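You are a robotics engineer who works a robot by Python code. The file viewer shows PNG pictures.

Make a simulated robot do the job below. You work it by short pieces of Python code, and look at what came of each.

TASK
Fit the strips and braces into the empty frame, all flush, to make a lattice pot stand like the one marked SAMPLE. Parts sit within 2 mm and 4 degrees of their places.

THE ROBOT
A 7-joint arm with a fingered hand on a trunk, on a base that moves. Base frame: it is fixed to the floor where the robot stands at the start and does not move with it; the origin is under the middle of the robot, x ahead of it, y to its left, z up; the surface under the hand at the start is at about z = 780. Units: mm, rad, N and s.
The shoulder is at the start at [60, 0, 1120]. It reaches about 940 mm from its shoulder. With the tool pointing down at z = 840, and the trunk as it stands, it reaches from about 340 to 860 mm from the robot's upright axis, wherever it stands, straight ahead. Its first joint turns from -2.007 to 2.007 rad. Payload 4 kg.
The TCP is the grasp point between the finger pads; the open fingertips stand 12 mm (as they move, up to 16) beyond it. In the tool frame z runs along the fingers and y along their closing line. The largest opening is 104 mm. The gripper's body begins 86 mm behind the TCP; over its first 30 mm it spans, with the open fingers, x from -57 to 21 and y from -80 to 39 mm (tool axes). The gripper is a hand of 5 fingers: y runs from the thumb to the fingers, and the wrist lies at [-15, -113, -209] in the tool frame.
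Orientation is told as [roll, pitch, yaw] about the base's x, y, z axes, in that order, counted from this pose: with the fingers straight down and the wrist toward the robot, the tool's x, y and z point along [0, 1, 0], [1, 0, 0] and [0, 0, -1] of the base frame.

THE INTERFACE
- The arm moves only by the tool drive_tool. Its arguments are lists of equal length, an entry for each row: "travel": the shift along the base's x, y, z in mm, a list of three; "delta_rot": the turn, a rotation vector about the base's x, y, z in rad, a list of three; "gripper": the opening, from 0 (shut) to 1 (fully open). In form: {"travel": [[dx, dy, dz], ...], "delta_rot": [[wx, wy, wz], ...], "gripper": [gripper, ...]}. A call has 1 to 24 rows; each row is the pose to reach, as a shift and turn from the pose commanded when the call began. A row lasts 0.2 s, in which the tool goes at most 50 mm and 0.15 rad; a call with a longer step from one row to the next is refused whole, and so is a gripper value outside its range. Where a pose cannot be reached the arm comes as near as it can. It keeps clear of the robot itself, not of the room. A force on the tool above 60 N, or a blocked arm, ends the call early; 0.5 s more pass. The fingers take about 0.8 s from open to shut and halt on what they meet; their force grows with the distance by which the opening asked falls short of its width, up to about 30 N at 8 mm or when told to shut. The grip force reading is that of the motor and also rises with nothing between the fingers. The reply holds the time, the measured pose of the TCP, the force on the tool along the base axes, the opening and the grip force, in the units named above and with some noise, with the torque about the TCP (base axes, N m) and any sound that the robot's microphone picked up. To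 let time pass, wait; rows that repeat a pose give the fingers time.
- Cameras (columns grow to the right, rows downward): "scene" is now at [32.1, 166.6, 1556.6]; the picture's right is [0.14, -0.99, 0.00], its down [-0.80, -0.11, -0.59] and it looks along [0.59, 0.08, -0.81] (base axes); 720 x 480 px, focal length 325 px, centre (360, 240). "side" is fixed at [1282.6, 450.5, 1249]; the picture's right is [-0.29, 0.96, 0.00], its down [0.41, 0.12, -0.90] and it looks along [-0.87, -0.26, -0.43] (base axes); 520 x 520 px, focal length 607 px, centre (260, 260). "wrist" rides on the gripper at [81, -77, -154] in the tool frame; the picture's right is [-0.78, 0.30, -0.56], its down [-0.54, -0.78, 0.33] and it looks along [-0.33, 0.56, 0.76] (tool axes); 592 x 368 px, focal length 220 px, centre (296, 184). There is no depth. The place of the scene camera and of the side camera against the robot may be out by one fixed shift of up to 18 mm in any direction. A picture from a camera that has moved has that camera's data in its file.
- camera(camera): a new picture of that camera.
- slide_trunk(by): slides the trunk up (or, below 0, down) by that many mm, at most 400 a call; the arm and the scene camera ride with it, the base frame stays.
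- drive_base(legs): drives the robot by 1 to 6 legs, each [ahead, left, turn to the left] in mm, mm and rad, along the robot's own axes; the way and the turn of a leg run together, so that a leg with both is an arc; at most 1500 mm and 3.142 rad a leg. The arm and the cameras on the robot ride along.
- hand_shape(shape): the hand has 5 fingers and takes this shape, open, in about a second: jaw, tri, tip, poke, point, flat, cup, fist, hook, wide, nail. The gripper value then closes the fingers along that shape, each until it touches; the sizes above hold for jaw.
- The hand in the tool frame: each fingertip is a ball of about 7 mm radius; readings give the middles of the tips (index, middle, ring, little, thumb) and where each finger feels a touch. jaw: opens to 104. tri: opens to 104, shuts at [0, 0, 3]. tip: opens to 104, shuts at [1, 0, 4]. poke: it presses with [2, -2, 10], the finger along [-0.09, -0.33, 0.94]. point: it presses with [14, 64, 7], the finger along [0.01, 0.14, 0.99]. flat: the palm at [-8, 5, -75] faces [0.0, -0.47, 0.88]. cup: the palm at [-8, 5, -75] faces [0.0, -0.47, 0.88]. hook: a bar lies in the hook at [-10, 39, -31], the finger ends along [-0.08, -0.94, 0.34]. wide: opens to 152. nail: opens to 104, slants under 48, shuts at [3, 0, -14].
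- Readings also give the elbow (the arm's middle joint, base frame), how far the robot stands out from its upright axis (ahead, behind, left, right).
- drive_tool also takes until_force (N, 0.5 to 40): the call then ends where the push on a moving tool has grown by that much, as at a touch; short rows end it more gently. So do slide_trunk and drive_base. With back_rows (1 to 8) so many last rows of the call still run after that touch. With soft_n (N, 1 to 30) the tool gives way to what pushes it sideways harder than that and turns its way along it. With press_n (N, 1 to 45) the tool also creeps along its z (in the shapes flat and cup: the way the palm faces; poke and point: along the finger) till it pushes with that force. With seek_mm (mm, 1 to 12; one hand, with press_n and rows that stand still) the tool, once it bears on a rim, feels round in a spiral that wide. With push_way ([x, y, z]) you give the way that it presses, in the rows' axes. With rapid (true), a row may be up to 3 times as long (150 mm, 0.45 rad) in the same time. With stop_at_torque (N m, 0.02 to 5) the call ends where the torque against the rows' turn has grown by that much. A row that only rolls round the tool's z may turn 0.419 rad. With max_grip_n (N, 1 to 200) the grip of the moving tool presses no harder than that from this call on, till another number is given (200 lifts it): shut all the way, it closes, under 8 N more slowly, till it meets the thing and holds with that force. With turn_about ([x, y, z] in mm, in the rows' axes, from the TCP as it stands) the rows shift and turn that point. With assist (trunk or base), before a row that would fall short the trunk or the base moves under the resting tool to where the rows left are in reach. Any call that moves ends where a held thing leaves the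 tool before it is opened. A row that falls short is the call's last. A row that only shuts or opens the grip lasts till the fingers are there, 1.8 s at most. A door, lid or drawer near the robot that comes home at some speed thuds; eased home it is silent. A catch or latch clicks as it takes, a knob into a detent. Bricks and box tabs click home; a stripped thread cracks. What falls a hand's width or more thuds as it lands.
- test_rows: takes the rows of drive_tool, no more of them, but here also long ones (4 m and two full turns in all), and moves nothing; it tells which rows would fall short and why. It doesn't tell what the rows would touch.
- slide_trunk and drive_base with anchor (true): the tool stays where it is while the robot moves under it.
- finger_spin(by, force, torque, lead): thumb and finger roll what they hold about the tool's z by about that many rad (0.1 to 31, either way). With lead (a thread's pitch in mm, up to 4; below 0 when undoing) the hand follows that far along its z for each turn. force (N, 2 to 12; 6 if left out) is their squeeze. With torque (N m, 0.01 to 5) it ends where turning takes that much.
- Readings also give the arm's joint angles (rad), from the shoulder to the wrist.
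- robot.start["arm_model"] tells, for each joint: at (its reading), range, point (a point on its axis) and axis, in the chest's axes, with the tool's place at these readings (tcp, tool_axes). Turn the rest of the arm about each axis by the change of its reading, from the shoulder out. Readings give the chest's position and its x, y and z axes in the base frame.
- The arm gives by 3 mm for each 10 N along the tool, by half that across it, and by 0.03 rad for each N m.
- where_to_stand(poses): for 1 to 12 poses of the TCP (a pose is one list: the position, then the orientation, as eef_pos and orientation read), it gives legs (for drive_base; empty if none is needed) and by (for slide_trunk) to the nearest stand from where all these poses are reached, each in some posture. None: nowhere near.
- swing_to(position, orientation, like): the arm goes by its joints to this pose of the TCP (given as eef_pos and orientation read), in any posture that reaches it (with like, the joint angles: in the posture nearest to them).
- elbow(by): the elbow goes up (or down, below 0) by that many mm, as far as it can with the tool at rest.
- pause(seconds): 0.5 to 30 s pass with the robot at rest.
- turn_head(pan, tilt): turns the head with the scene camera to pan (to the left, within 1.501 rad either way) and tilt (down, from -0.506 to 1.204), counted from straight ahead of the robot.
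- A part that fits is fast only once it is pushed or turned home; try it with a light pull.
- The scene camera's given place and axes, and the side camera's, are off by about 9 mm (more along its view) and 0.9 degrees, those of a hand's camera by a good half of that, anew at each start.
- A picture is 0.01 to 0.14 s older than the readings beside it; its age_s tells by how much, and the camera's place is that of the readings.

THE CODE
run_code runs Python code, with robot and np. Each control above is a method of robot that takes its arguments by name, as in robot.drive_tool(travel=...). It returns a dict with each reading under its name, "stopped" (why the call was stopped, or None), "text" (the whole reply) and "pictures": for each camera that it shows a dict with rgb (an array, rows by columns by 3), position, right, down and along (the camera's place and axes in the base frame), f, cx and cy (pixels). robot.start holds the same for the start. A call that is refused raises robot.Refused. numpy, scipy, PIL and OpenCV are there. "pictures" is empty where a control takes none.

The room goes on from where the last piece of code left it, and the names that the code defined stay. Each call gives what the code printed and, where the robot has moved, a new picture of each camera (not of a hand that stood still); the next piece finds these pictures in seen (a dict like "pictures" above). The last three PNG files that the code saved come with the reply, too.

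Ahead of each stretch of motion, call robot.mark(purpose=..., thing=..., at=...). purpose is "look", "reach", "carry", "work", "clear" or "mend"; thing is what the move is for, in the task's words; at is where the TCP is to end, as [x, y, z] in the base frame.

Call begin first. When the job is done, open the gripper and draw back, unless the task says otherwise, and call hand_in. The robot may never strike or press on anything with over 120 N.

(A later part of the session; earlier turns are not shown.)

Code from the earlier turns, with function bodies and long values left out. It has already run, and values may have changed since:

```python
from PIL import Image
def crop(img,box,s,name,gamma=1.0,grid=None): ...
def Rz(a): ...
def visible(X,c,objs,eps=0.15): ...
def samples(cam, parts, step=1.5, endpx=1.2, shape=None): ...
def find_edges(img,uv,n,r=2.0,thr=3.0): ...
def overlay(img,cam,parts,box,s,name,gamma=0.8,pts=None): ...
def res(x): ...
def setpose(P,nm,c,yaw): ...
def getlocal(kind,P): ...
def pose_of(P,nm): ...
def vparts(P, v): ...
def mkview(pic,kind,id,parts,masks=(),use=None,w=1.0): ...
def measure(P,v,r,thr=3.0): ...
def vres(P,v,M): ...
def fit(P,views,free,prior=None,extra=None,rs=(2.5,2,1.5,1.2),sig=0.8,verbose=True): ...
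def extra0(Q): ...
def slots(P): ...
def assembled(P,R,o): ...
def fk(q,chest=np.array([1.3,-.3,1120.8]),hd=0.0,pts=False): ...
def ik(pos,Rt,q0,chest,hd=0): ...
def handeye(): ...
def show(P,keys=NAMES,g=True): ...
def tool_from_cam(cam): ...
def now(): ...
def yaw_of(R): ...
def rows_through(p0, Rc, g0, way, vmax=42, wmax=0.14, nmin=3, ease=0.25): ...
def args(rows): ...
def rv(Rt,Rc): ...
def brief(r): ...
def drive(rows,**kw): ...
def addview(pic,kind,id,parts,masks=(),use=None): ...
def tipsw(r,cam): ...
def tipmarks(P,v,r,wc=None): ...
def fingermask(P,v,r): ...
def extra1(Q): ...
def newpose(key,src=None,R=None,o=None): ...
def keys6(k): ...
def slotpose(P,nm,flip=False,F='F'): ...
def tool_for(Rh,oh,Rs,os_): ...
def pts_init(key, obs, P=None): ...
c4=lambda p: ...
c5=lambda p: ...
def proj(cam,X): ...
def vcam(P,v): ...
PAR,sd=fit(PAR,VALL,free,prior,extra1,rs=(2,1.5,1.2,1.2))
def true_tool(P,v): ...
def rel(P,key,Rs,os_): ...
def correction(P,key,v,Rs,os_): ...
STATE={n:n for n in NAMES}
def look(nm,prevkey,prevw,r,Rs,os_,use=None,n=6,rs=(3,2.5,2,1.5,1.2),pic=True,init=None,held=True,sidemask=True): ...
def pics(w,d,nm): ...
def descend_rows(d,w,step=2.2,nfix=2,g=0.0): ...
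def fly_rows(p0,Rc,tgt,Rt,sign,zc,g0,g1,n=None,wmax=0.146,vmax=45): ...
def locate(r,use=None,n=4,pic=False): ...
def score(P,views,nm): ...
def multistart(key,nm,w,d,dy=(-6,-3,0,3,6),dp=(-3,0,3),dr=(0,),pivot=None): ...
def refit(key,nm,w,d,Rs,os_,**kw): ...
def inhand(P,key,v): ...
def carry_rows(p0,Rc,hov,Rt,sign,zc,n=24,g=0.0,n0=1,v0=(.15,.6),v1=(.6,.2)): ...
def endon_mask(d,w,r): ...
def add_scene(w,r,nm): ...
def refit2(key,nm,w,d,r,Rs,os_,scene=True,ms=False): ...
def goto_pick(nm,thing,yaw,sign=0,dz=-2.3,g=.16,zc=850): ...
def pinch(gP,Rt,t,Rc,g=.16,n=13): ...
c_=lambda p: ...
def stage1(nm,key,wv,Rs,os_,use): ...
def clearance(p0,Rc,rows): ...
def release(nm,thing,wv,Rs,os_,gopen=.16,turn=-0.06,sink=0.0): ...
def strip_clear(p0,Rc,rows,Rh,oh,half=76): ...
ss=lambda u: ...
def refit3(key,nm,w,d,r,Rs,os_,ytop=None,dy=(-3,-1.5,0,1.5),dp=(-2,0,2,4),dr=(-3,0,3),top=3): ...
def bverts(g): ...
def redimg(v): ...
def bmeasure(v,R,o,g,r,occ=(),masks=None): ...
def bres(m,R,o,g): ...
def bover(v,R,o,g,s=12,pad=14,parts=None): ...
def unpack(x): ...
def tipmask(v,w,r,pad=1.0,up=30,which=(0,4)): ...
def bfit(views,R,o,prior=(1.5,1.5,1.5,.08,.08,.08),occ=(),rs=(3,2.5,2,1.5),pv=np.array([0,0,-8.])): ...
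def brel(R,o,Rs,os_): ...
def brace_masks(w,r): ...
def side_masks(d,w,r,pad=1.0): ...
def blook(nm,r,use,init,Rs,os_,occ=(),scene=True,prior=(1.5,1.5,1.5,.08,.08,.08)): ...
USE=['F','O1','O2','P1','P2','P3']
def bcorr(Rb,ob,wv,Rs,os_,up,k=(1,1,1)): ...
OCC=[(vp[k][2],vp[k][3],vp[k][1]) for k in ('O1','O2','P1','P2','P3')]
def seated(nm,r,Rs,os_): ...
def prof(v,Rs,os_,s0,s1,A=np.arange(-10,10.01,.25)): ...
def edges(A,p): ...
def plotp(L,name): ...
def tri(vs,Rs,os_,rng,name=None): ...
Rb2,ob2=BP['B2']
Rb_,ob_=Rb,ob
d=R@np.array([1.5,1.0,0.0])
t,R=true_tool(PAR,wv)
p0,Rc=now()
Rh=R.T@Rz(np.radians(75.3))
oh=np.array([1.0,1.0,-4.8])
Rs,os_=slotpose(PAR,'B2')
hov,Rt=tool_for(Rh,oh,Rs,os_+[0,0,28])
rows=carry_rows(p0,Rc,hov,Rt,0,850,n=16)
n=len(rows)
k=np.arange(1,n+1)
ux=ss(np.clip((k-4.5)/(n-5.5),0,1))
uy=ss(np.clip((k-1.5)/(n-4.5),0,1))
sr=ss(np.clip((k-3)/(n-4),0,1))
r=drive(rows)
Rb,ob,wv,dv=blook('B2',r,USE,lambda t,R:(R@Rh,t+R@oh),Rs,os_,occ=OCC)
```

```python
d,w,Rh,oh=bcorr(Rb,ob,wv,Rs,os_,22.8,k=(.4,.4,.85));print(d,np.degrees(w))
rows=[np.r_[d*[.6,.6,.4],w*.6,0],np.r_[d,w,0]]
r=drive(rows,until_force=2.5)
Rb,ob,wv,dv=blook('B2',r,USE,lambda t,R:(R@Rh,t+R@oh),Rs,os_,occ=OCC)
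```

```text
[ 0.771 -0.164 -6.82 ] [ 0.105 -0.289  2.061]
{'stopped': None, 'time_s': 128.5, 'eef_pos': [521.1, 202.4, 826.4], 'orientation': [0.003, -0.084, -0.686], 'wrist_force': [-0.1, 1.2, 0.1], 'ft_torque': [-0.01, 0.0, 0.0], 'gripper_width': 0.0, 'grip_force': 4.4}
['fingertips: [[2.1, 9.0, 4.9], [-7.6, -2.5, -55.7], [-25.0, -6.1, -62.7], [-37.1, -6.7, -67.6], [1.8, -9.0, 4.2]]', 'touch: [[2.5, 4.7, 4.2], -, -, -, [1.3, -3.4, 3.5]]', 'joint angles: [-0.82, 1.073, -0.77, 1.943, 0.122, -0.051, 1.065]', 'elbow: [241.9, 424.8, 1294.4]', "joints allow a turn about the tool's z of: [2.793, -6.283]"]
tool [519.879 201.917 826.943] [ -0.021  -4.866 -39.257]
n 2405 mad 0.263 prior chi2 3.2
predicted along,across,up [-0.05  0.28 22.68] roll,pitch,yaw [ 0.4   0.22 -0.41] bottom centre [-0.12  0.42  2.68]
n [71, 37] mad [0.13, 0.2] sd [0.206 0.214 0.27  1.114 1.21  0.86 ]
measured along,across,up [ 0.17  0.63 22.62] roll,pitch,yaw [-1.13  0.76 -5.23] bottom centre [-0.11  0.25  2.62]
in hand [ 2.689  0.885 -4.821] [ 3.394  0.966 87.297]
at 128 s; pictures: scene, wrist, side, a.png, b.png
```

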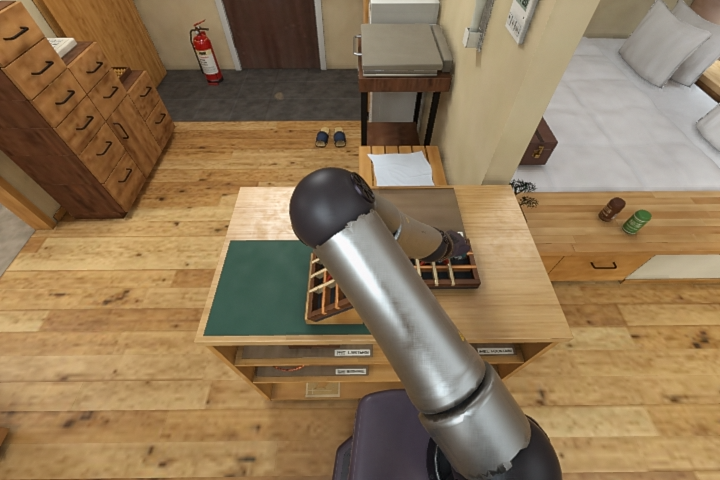

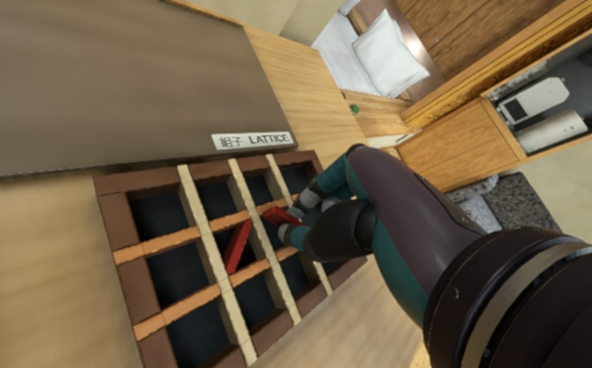

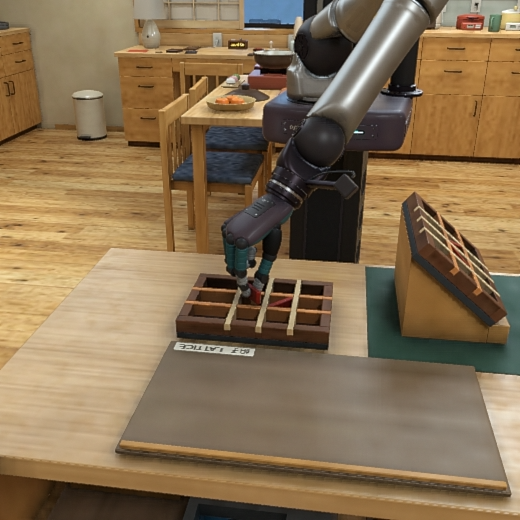

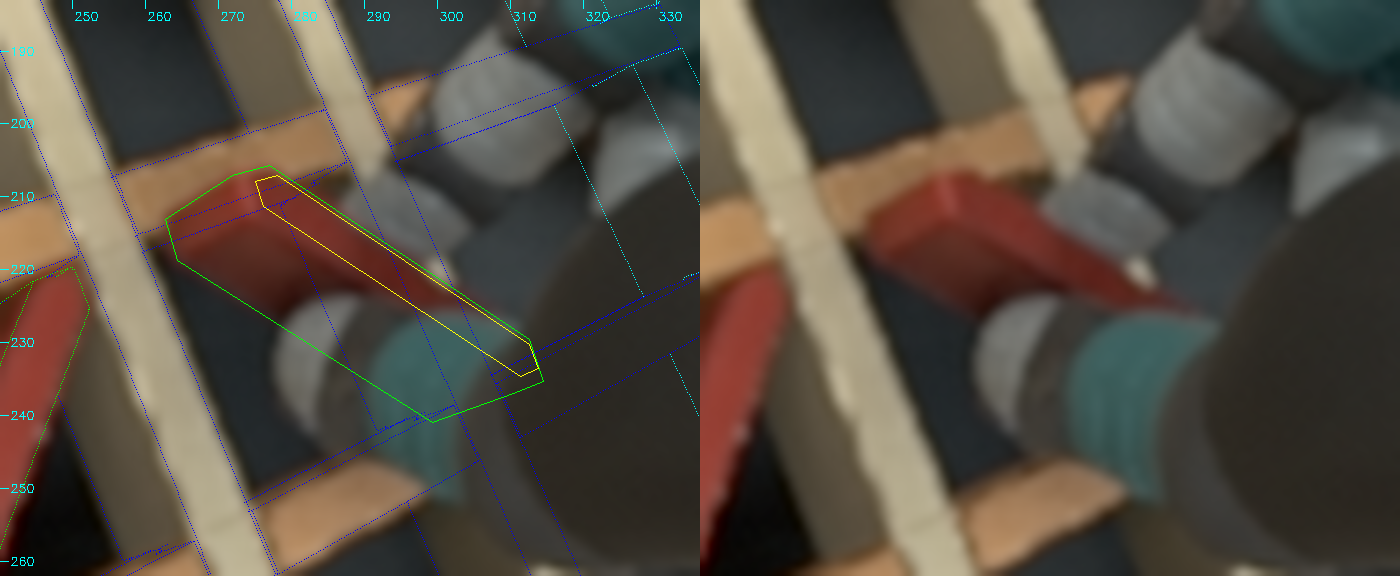

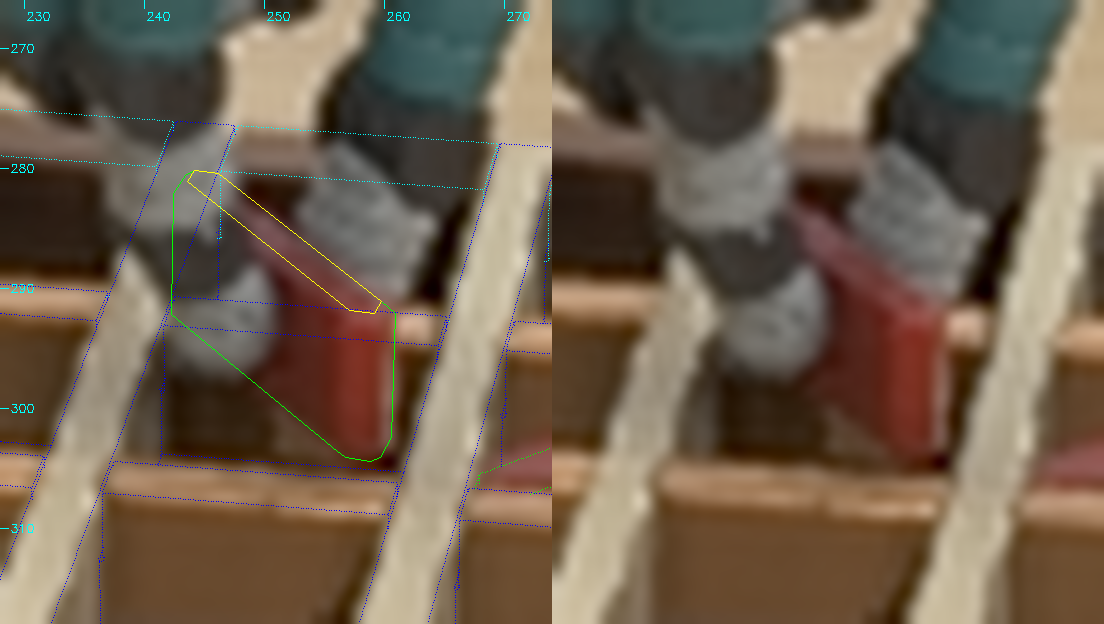

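```python
w_prev=wv
Rb1,ob1=Rb,ob
Rb,ob,wv,dv=blook('B2',r,USE,lambda t,R:(Rb1,ob1),Rs,os_,occ=OCC)
ks=[k for k in globals() if k in ('VIEWS','V','VW')];print(ks)
```

```text
n 2404 mad 0.263 prior chi2 3.2
predicted along,across,up [ 0.17  0.63 22.62] roll,pitch,yaw [-1.13  0.76 -5.23] bottom centre [-0.11  0.25  2.62]
n [70, 37] mad [0.15, 0.23] sd [0.215 0.204 0.267 1.131 1.207 0.839]
measured along,across,up [ 0.24  0.7  22.73] roll,pitch,yaw [-1.45  1.09 -5.37] bottom centre [-0.16  0.21  2.74]
in hand [ 2.751  0.818 -4.938] [ 3.052  1.283 87.179]
[]
at 128 s; pictures: a.png, b.png
```

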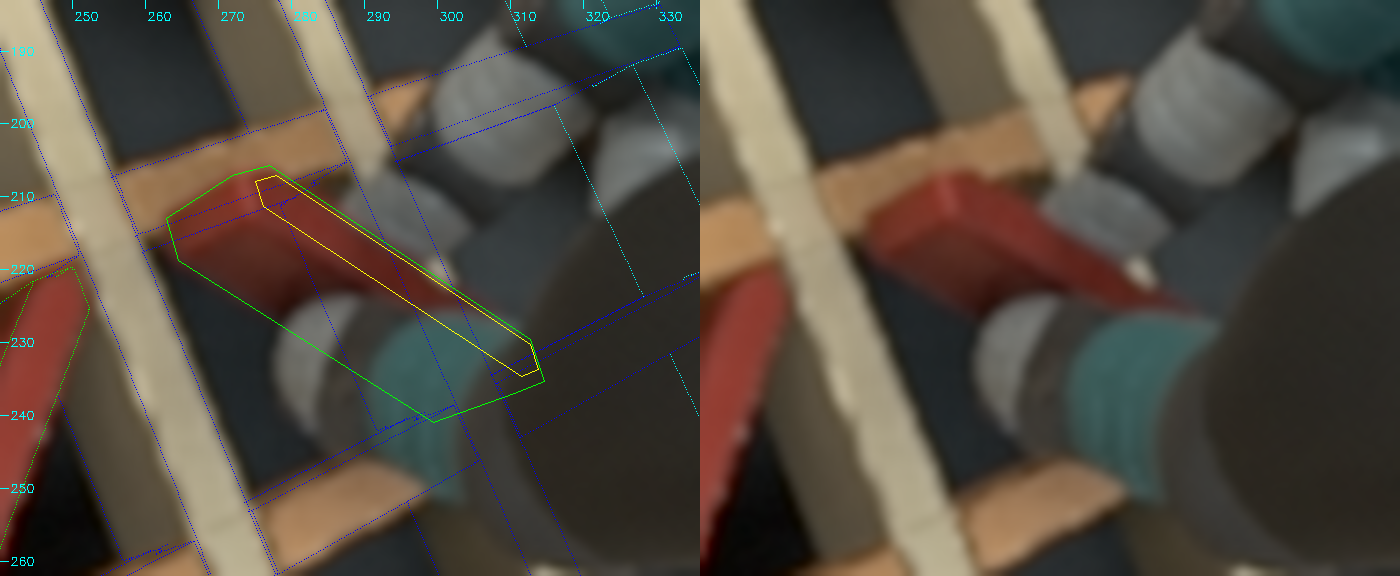

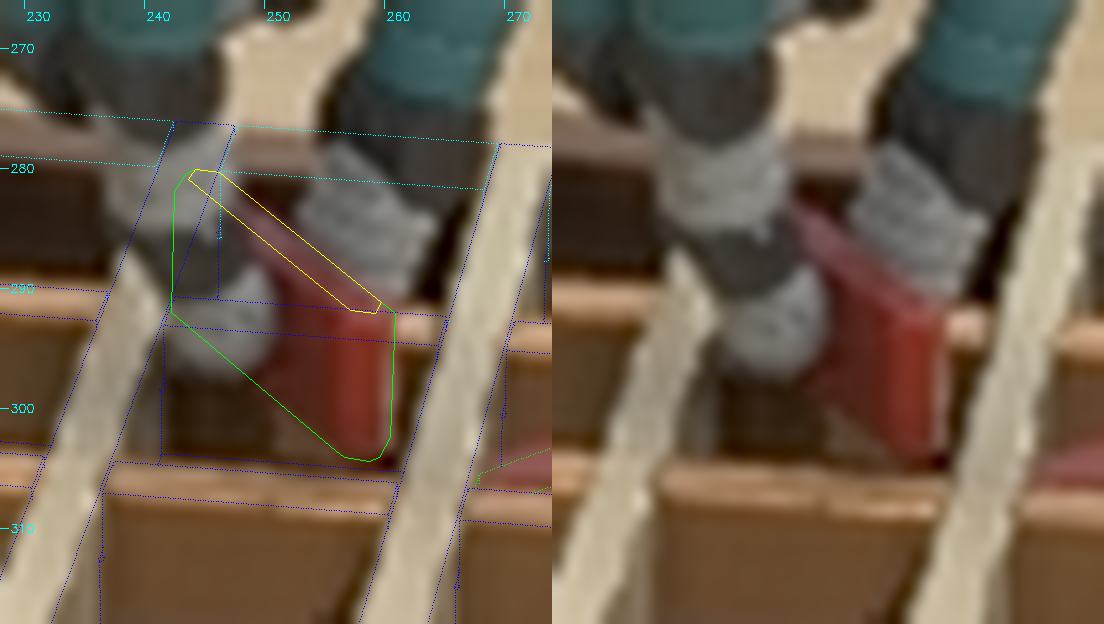

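```python
d,w,Rh,oh=bcorr(Rb,ob,wv,Rs,os_,22.0,k=(.3,.3,.8));print(d,np.degrees(w))
rows=[np.r_[d*.6,w*.6,0],np.r_[d,w,0]]+[np.r_[d+[0,0,-z],w,0] for z in (1.5,3,5,7,9,10.5)]
r=drive(rows,until_force=2.5)
Rb,ob,wv,dv=blook('B2',r,USE,lambda t,R:(R@Rh,t+R@oh),Rs,os_,occ=OCC)
```

```text
[ 0.466 -0.466 -0.748] [0.522 0.153 4.296]
{'stopped': None, 'time_s': 130.4, 'eef_pos': [521.6, 200.2, 816.2], 'orientation': [0.004, -0.077, -0.606], 'wrist_force': [0.2, -0.1, 0.1], 'ft_torque': [0.01, 0.0, 0.02], 'gripper_width': 0.0, 'grip_force': 4.2}
['fingertips: [[2.1, 9.0, 4.9], [-7.6, -2.5, -55.7], [-25.0, -6.1, -62.7], [-37.1, -6.7, -67.6], [1.8, -9.0, 4.2]]', 'touch: [[1.4, 4.6, 4.5], -, -, -, [1.2, -2.6, 4.4]]', 'joint angles: [-0.759, 1.07, -0.716, 1.951, 0.075, -0.14, 1.021]', 'elbow: [254.0, 410.0, 1293.6]', "joints allow a turn about the tool's z of: [2.967, -6.283]"]
tool [521.367 200.171 815.449] [  0.196  -4.296 -34.904]
n 2591 mad 0.248 prior chi2 9.2
predicted along,across,up [-0.16 -0.27 11.66] roll,pitch,yaw [-0.97  0.58 -0.85] bottom centre [-0.37 -0.61 -8.33]
n [59, 23] mad [0.17, 0.1] sd [0.249 0.237 0.337 1.431 1.53  0.978]
measured along,across,up [-0.08 -0.62 11.97] roll,pitch,yaw [ 1.11  1.34 -0.96] bottom centre [-0.55 -0.23 -8.02]
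in hand [ 2.821  1.189 -5.217] [ 5.129  2.067 87.148]
at 130 s; pictures: scene, wrist, side, a.png, b.png
```

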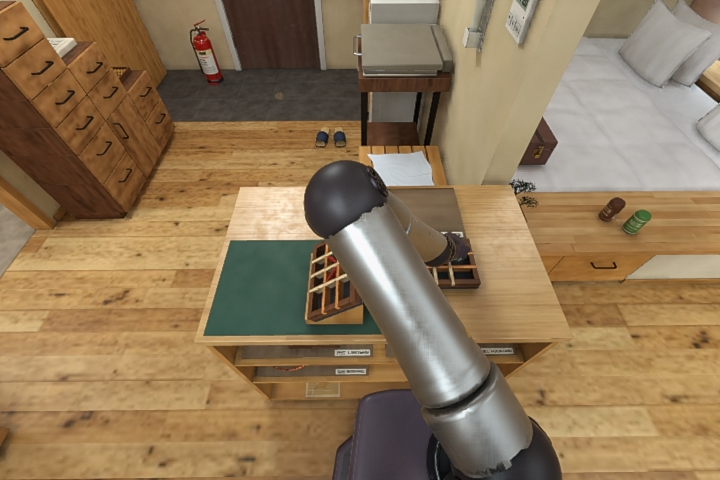

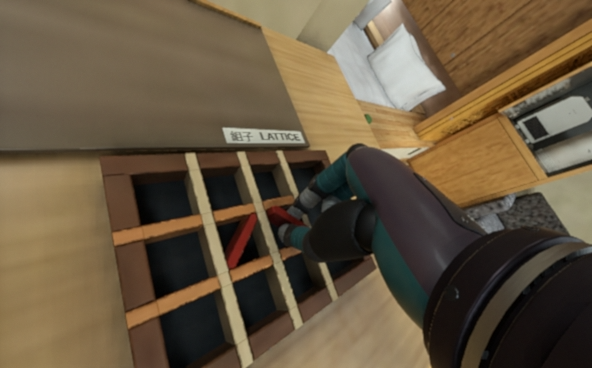

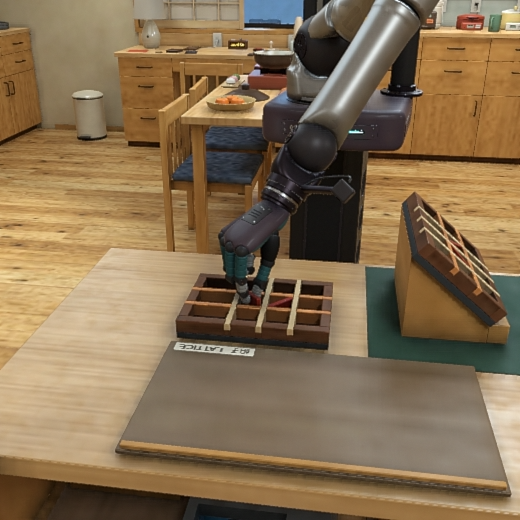

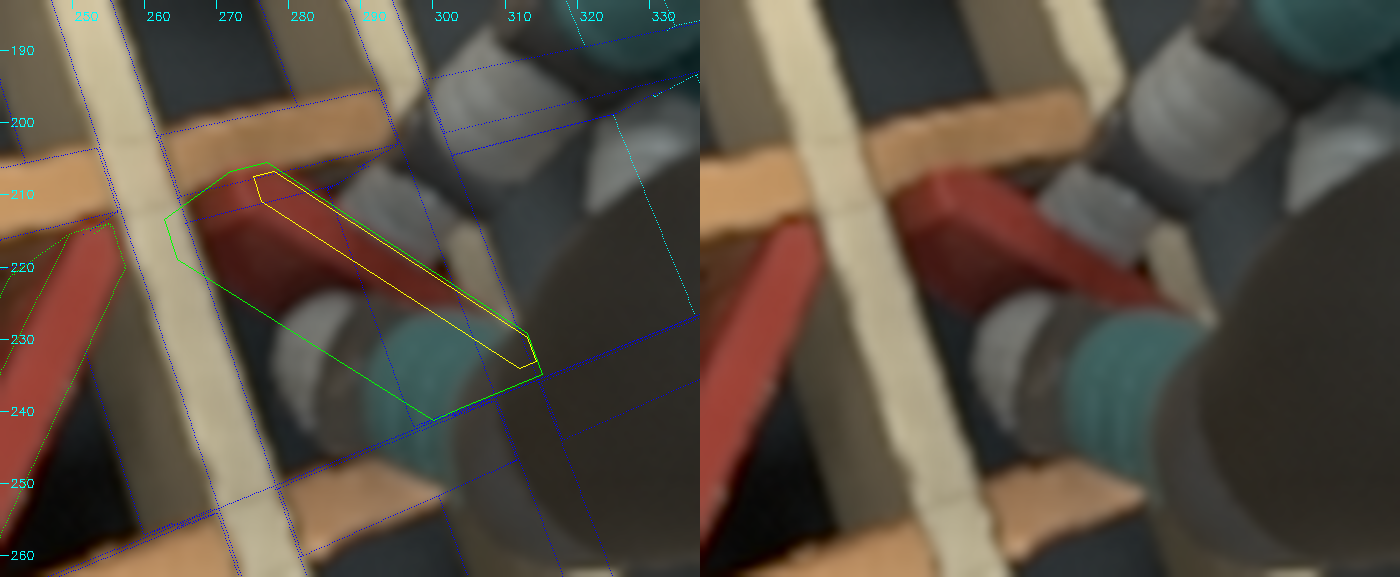

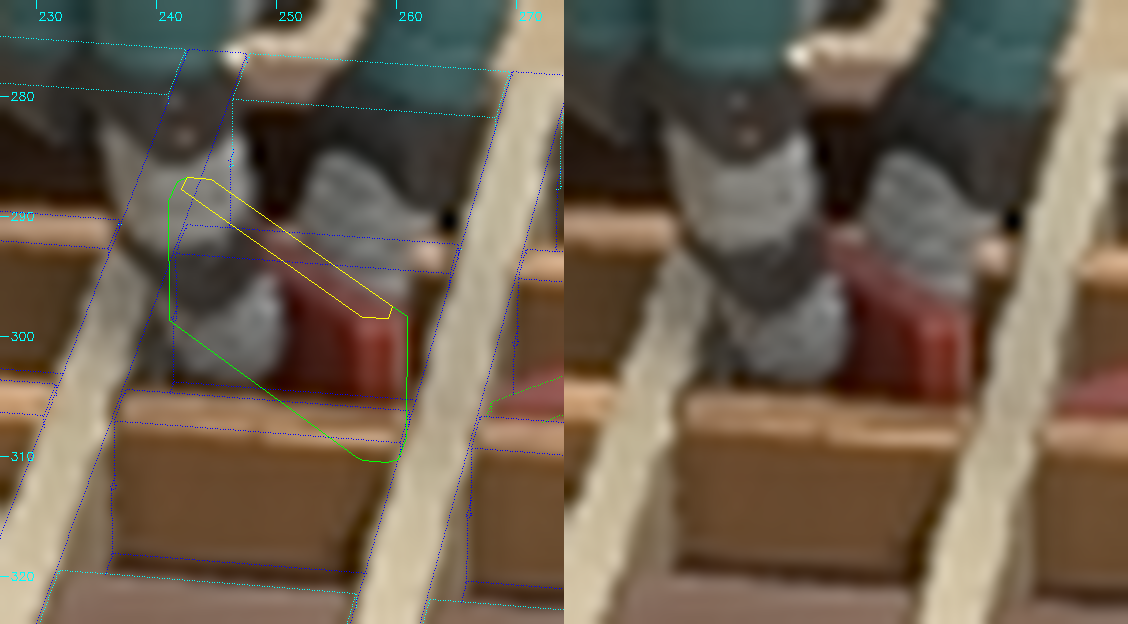

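```python
d,w,Rh,oh=bcorr(Rb,ob,wv,Rs,os_,10.0,k=(.2,.2,.5));print(d,np.degrees(w))
rows=[np.r_[d,w,0]]+[np.r_[d+[0,0,-z],w,0] for z in (2,4,6,7.3)]
r=drive(rows,until_force=2.5)
Rb,ob,wv,dv=blook('B2',r,USE,lambda t,R:(R@Rh,t+R@oh),Rs,os_,occ=OCC)
```

```text
[-0.118  0.496 -1.988] [ 0.082 -0.338  0.48 ]
{'stopped': None, 'time_s': 131.8, 'eef_pos': [521.1, 200.5, 806.6], 'orientation': [0.011, -0.079, -0.599], 'wrist_force': [0.0, 0.2, 1.2], 'ft_torque': [0.0, -0.01, 0.03], 'gripper_width': 0.0, 'grip_force': 4.1}
['fingertips: [[2.1, 9.0, 4.9], [-7.6, -2.5, -55.7], [-25.0, -6.1, -62.7], [-37.1, -6.7, -67.6], [1.8, -9.0, 4.2]]', 'touch: [[2.0, 4.5, 3.7], -, -, -, [1.3, -3.2, 3.9]]', 'joint angles: [-0.757, 1.1, -0.709, 1.948, 0.086, -0.171, 1.026]', 'elbow: [258.4, 416.3, 1283.8]', "joints allow a turn about the tool's z of: [2.967, -6.283]"]
tool [521.435 200.548 805.598] [  0.396  -4.572 -34.385]
n 2650 mad 0.285 prior chi2 11.8
predicted along,across,up [ 0.04 -0.36  2.53] roll,pitch,yaw [ 0.75  1.08 -0.47] bottom centre [ -0.33  -0.09 -17.46]
n [45, 14] mad [0.22, 0.05] sd [0.417 0.32  0.346 2.752 1.822 1.116]
measured along,across,up [0.18 0.19 2.39] roll,pitch,yaw [-8.98  1.17 -0.98] bottom centre [ -0.25  -2.93 -17.36]
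in hand [ 2.978  0.641 -5.114] [-4.618  2.118 86.536]
at 132 s; pictures: scene, wrist, side, a.png, b.png
```

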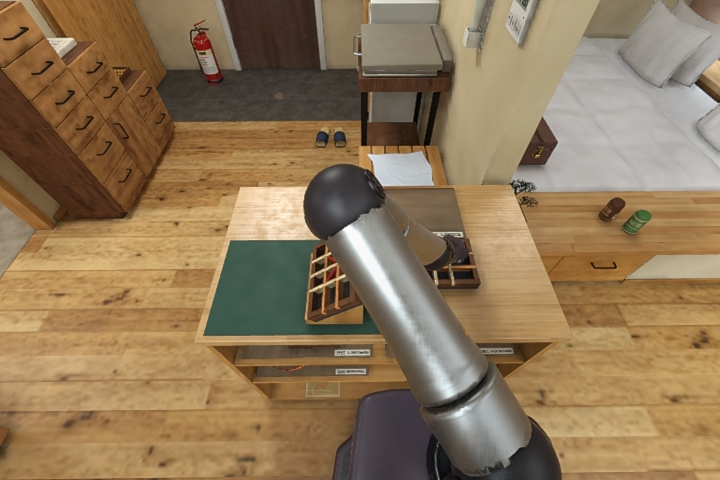

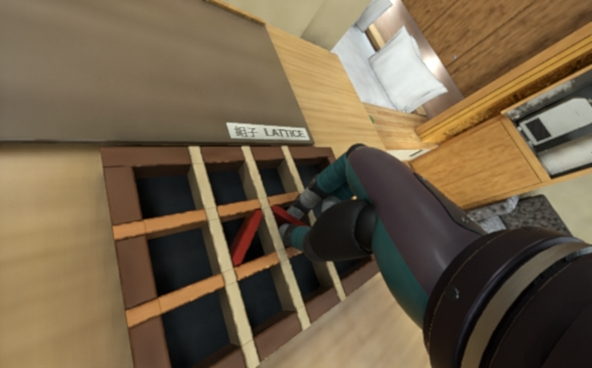

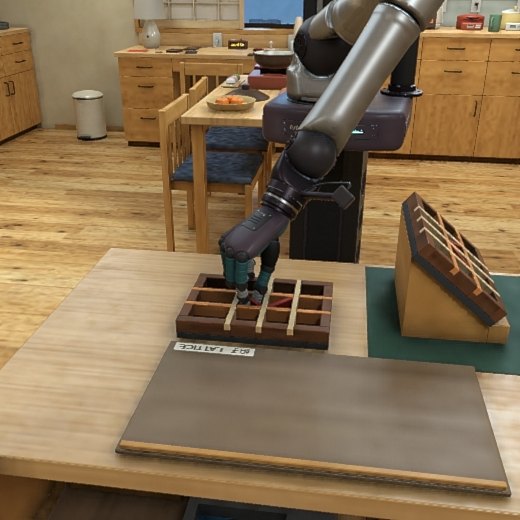

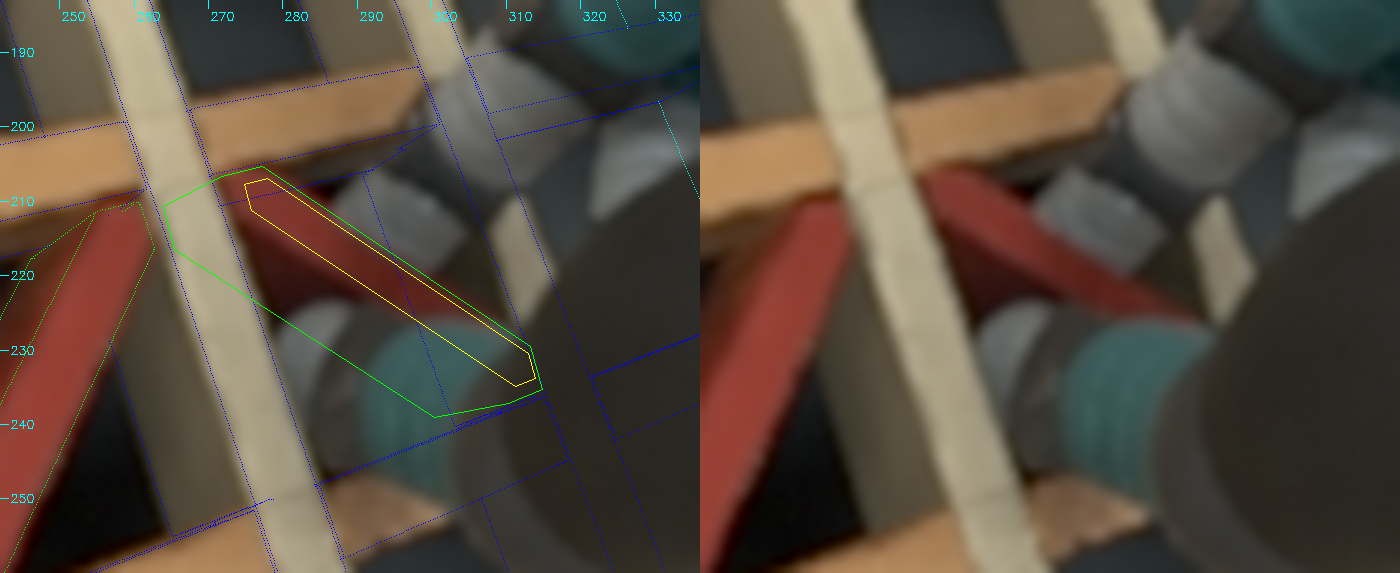

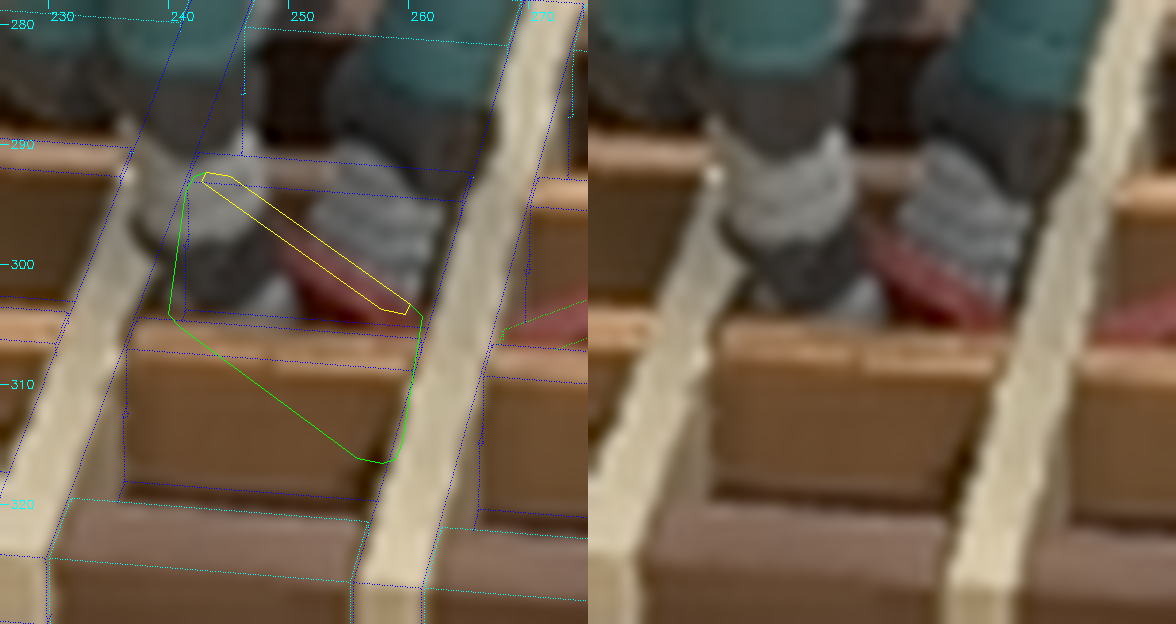

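```python
newpose('B2s',R=Rs,o=os_);STATE['B2']='B2s'
p0,Rc=now()
robot.mark(purpose="clear",thing="second brace",at=(p0+[0,-4,48]).round(1).tolist())
g=.095
r=drive([np.r_[0,0,0,0,0,0,g],np.r_[0,0,.5,0,0,0,g],np.r_[0,0,6,0,0,0,g],np.r_[0,0,18,0,0,0,g],np.r_[0,-1,34,0,0,0,.2],np.r_[0,-4,48,0,0,0,.35]])
Rb,ob,wv,dv=seated('B2',r,Rs,os_)
print('B2');tri([wv,dv],Rs,os_,[(-4,14),(-12,8)])
R1,o1=slotpose(PAR,'B1',flip=True)
print('B1');tri([wv,dv],R1,o1,[(-12,12),(-14,4)])
```

```text
{'stopped': None, 'time_s': 134.2, 'eef_pos': [520.3, 196.6, 853.8], 'orientation': [0.011, -0.082, -0.6], 'wrist_force': [0.0, 0.1, 0.1], 'ft_torque': [0.04, -0.01, -0.01], 'gripper_width': 37.4, 'grip_force': 0.2}
['fingertips: [[-0.2, 25.1, 4.7], [-7.5, -3.2, -49.0], [-25.6, -5.8, -57.2], [-36.9, -8.2, -62.3], [0.1, -27.5, 3.2]]', 'joint angles: [-0.766, 0.956, -0.747, 1.99, 0.042, -0.103, 0.976]', 'elbow: [238.9, 397.8, 1329.6]', "joints allow a turn about the tool's z of: [2.967, -6.283]"]
tool [520.696 198.391 853.017] [  0.552  -4.658 -34.324]
n 2436 mad 0.256 prior chi2 2.5
predicted along,across,up [0.  0.  0.3] roll,pitch,yaw [0. 0. 0.] bottom centre [  0.    0.  -19.7]
n [68, 32] mad [0.13, 0.07] sd [0.376 0.126 0.208 1.099 0.927 0.553]
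measured along,across,up [-0.64 -0.55  1.71] roll,pitch,yaw [ 2.04 -0.95 -0.07] bottom centre [ -0.31   0.16 -18.28]
in hand [ 4.646 -4.332 42.357] [ 6.562 -0.221 87.367]
B2
   wrist [-4.68  3.17] width 7.85 k -0.48
   side [-3.68  3.17] width 6.85 k 1.08
across,up [-0.6   0.32]
B1
   wrist [-3.68  3.74] width 7.42 k -0.2
   side [-3.33  4.22] width 7.54 k -1.42
across,up [-0.04 -0.34]
at 134 s; pictures: scene, wrist, side, a.png, b.png
```

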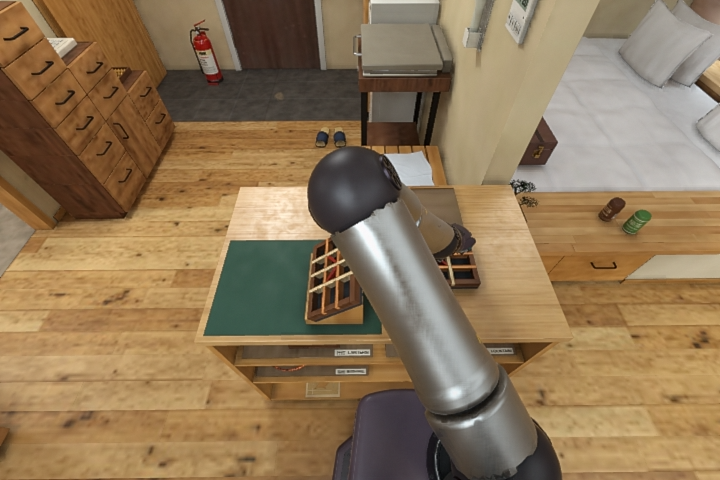

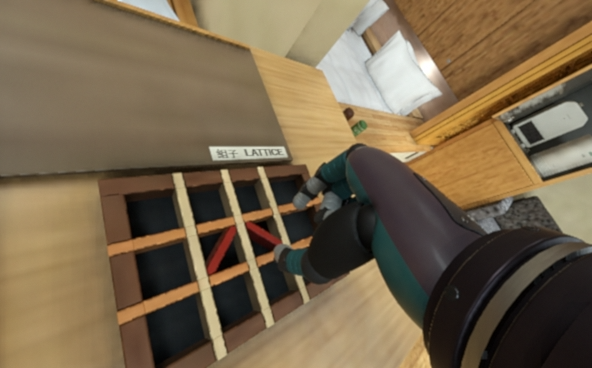

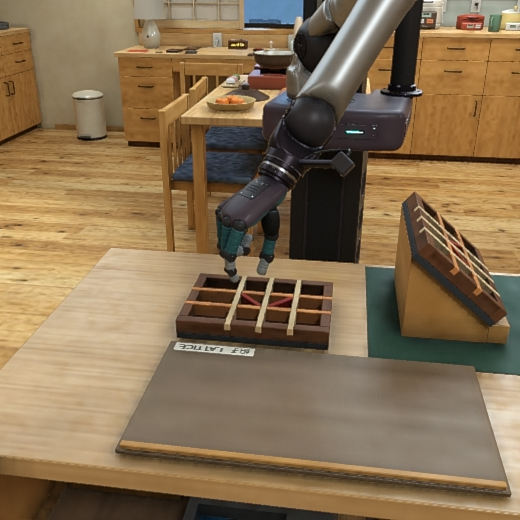

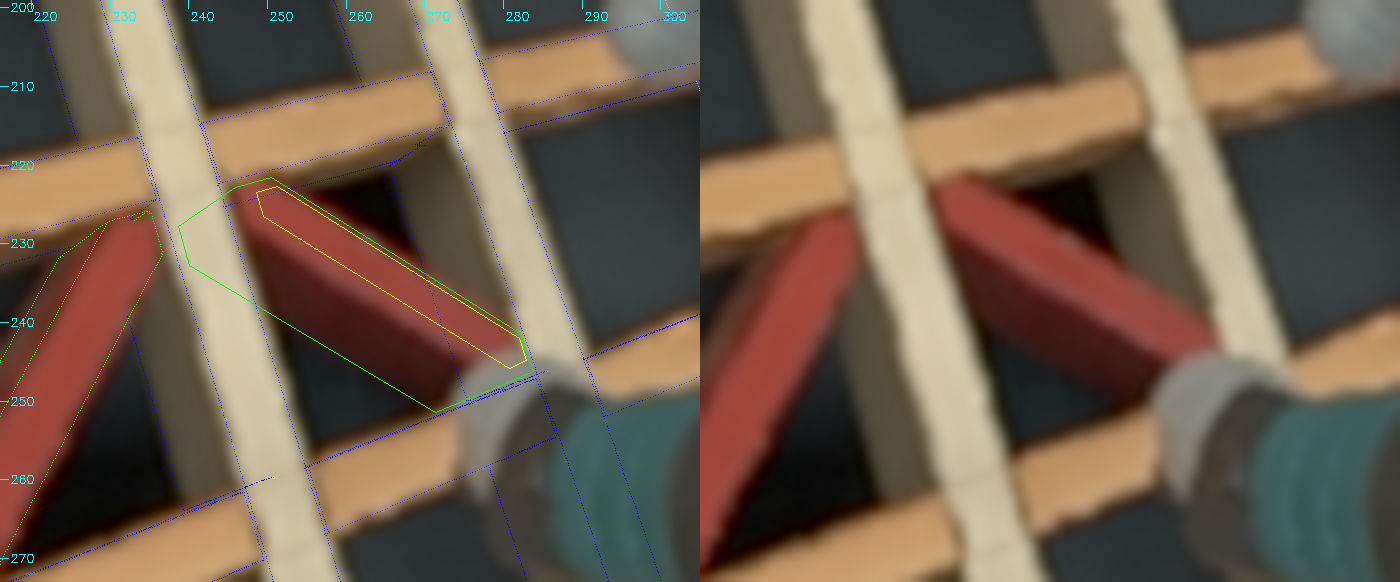

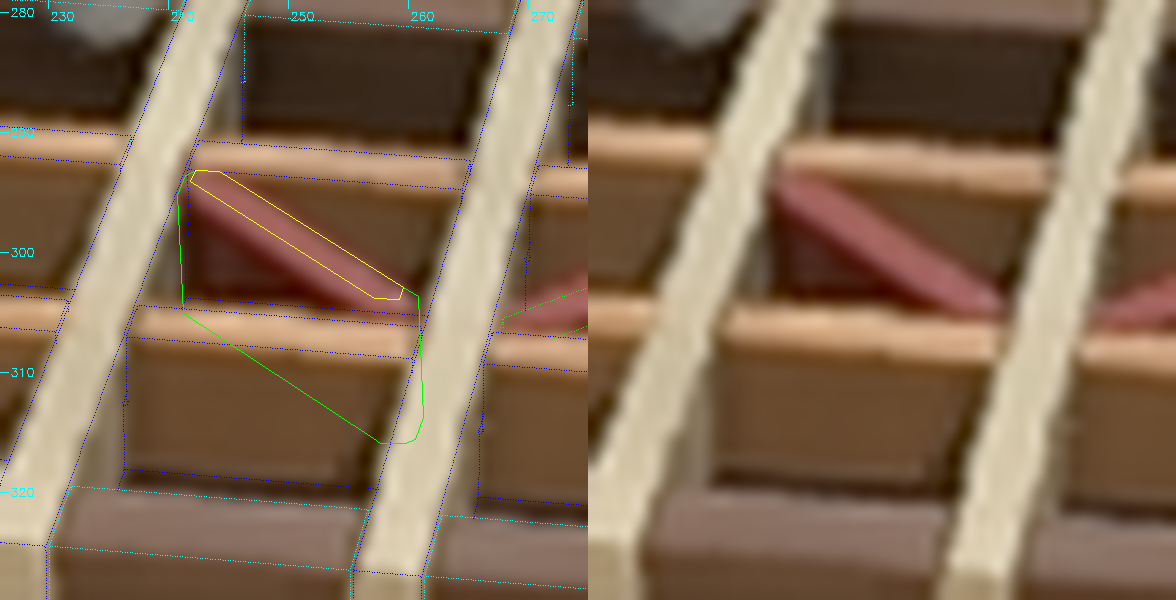

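```python
for nm,rngs in (('O1',[(52,68),(10,30)]),('O2',[(52,68),(10,30),(-28,-10)])):
    R_,o_=slotpose(PAR,nm)
    for g_ in rngs: print(nm,g_);tri([wv,dv],R_,o_,[g_,g_])
for nm in ('P1','P2','P3'):
    R_,o_=slotpose(PAR,nm)
    for g_ in ((-55,-32),(32,55)): print(nm,g_);tri([wv,dv],R_,o_,[g_,g_])
a=crop(dv['img'],(168,265,342,355),5,None,0.8);b=overlay(dv['img'],vcam(PAR,dv),vparts(PAR,dv),(168,265,342,355),5,None,0.8)
Image.fromarray(np.vstack([a,b])).save('a.png')
crop(dv['img'],(390,185,520,345),5,'b.png',0.8)
crop(wv['img'],(85,150,350,368),4,'c.png',0.8);pass
```

```text
O1 (52, 68)
   wrist [-3.73  4.03] width 7.76 k 0.03
   side [-2.06  4.52] width 6.58 k 1.86
across,up [0.13 0.59]
O1 (10, 30)
   wrist [-4.04  4.05] width 8.09 k 0.03
   side [-3.86  4.95] width 8.81 k 1.86
across,up [-0.01  0.3 ]
O2 (52, 68)
   wrist [-3.89  3.83] width 7.72 k -0.19
   side [-3.99  4.59] width 8.59 k 1.76
across,up [0.   0.17]
O2 (10, 30)
   wrist [-3.95  4.13] width 8.08 k -0.19
   side [-3.41  4.25] width 7.66 k 1.76
across,up [0.13 0.17]
O2 (-28, -10)
   wrist [-4.05  4.16] width 8.22 k -0.19
   side [-4.09  4.69] width 8.79 k 1.76
across,up [0.08 0.12]
P1 (-55, -32)
   wrist [-4.06  4.79] width 8.85 k 0.7
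   side [-3.91  3.84] width 7.75 k 0.34
across,up [-0.4   1.09]
P1 (32, 55)
   wrist [-4.12  4.55] width 8.67 k 0.7
   side [-3.72  4.52] width 8.24 k 0.34
across,up [ 0.57 -0.51]
P2 (-55, -32)
   wrist [-4.35  4.37] width 8.72 k 0.48
   side [-3.91  4.08] width 7.99 k 0.24
across,up [ 0.15 -0.29]
P2 (32, 55)
   wrist [-4.25  4.34] width 8.59 k 0.48
   side [-3.83  4.4 ] width 8.23 k 0.24
across,up [ 0.52 -0.98]
P3 (-55, -32)
   wrist [-4.35  4.12] width 8.47 k 0.26
   side [-4.77  3.9 ] width 8.67 k 0.14
across,up [-0.79  2.56]
P3 (32, 55)
   wrist [-4.23  4.06] width 8.3 k 0.26
   side [-4.31  4.26] width 8.57 k 0.14
across,up [ 0.05 -0.5 ]
at 134 s; pictures: a.png, b.png, c.png
```

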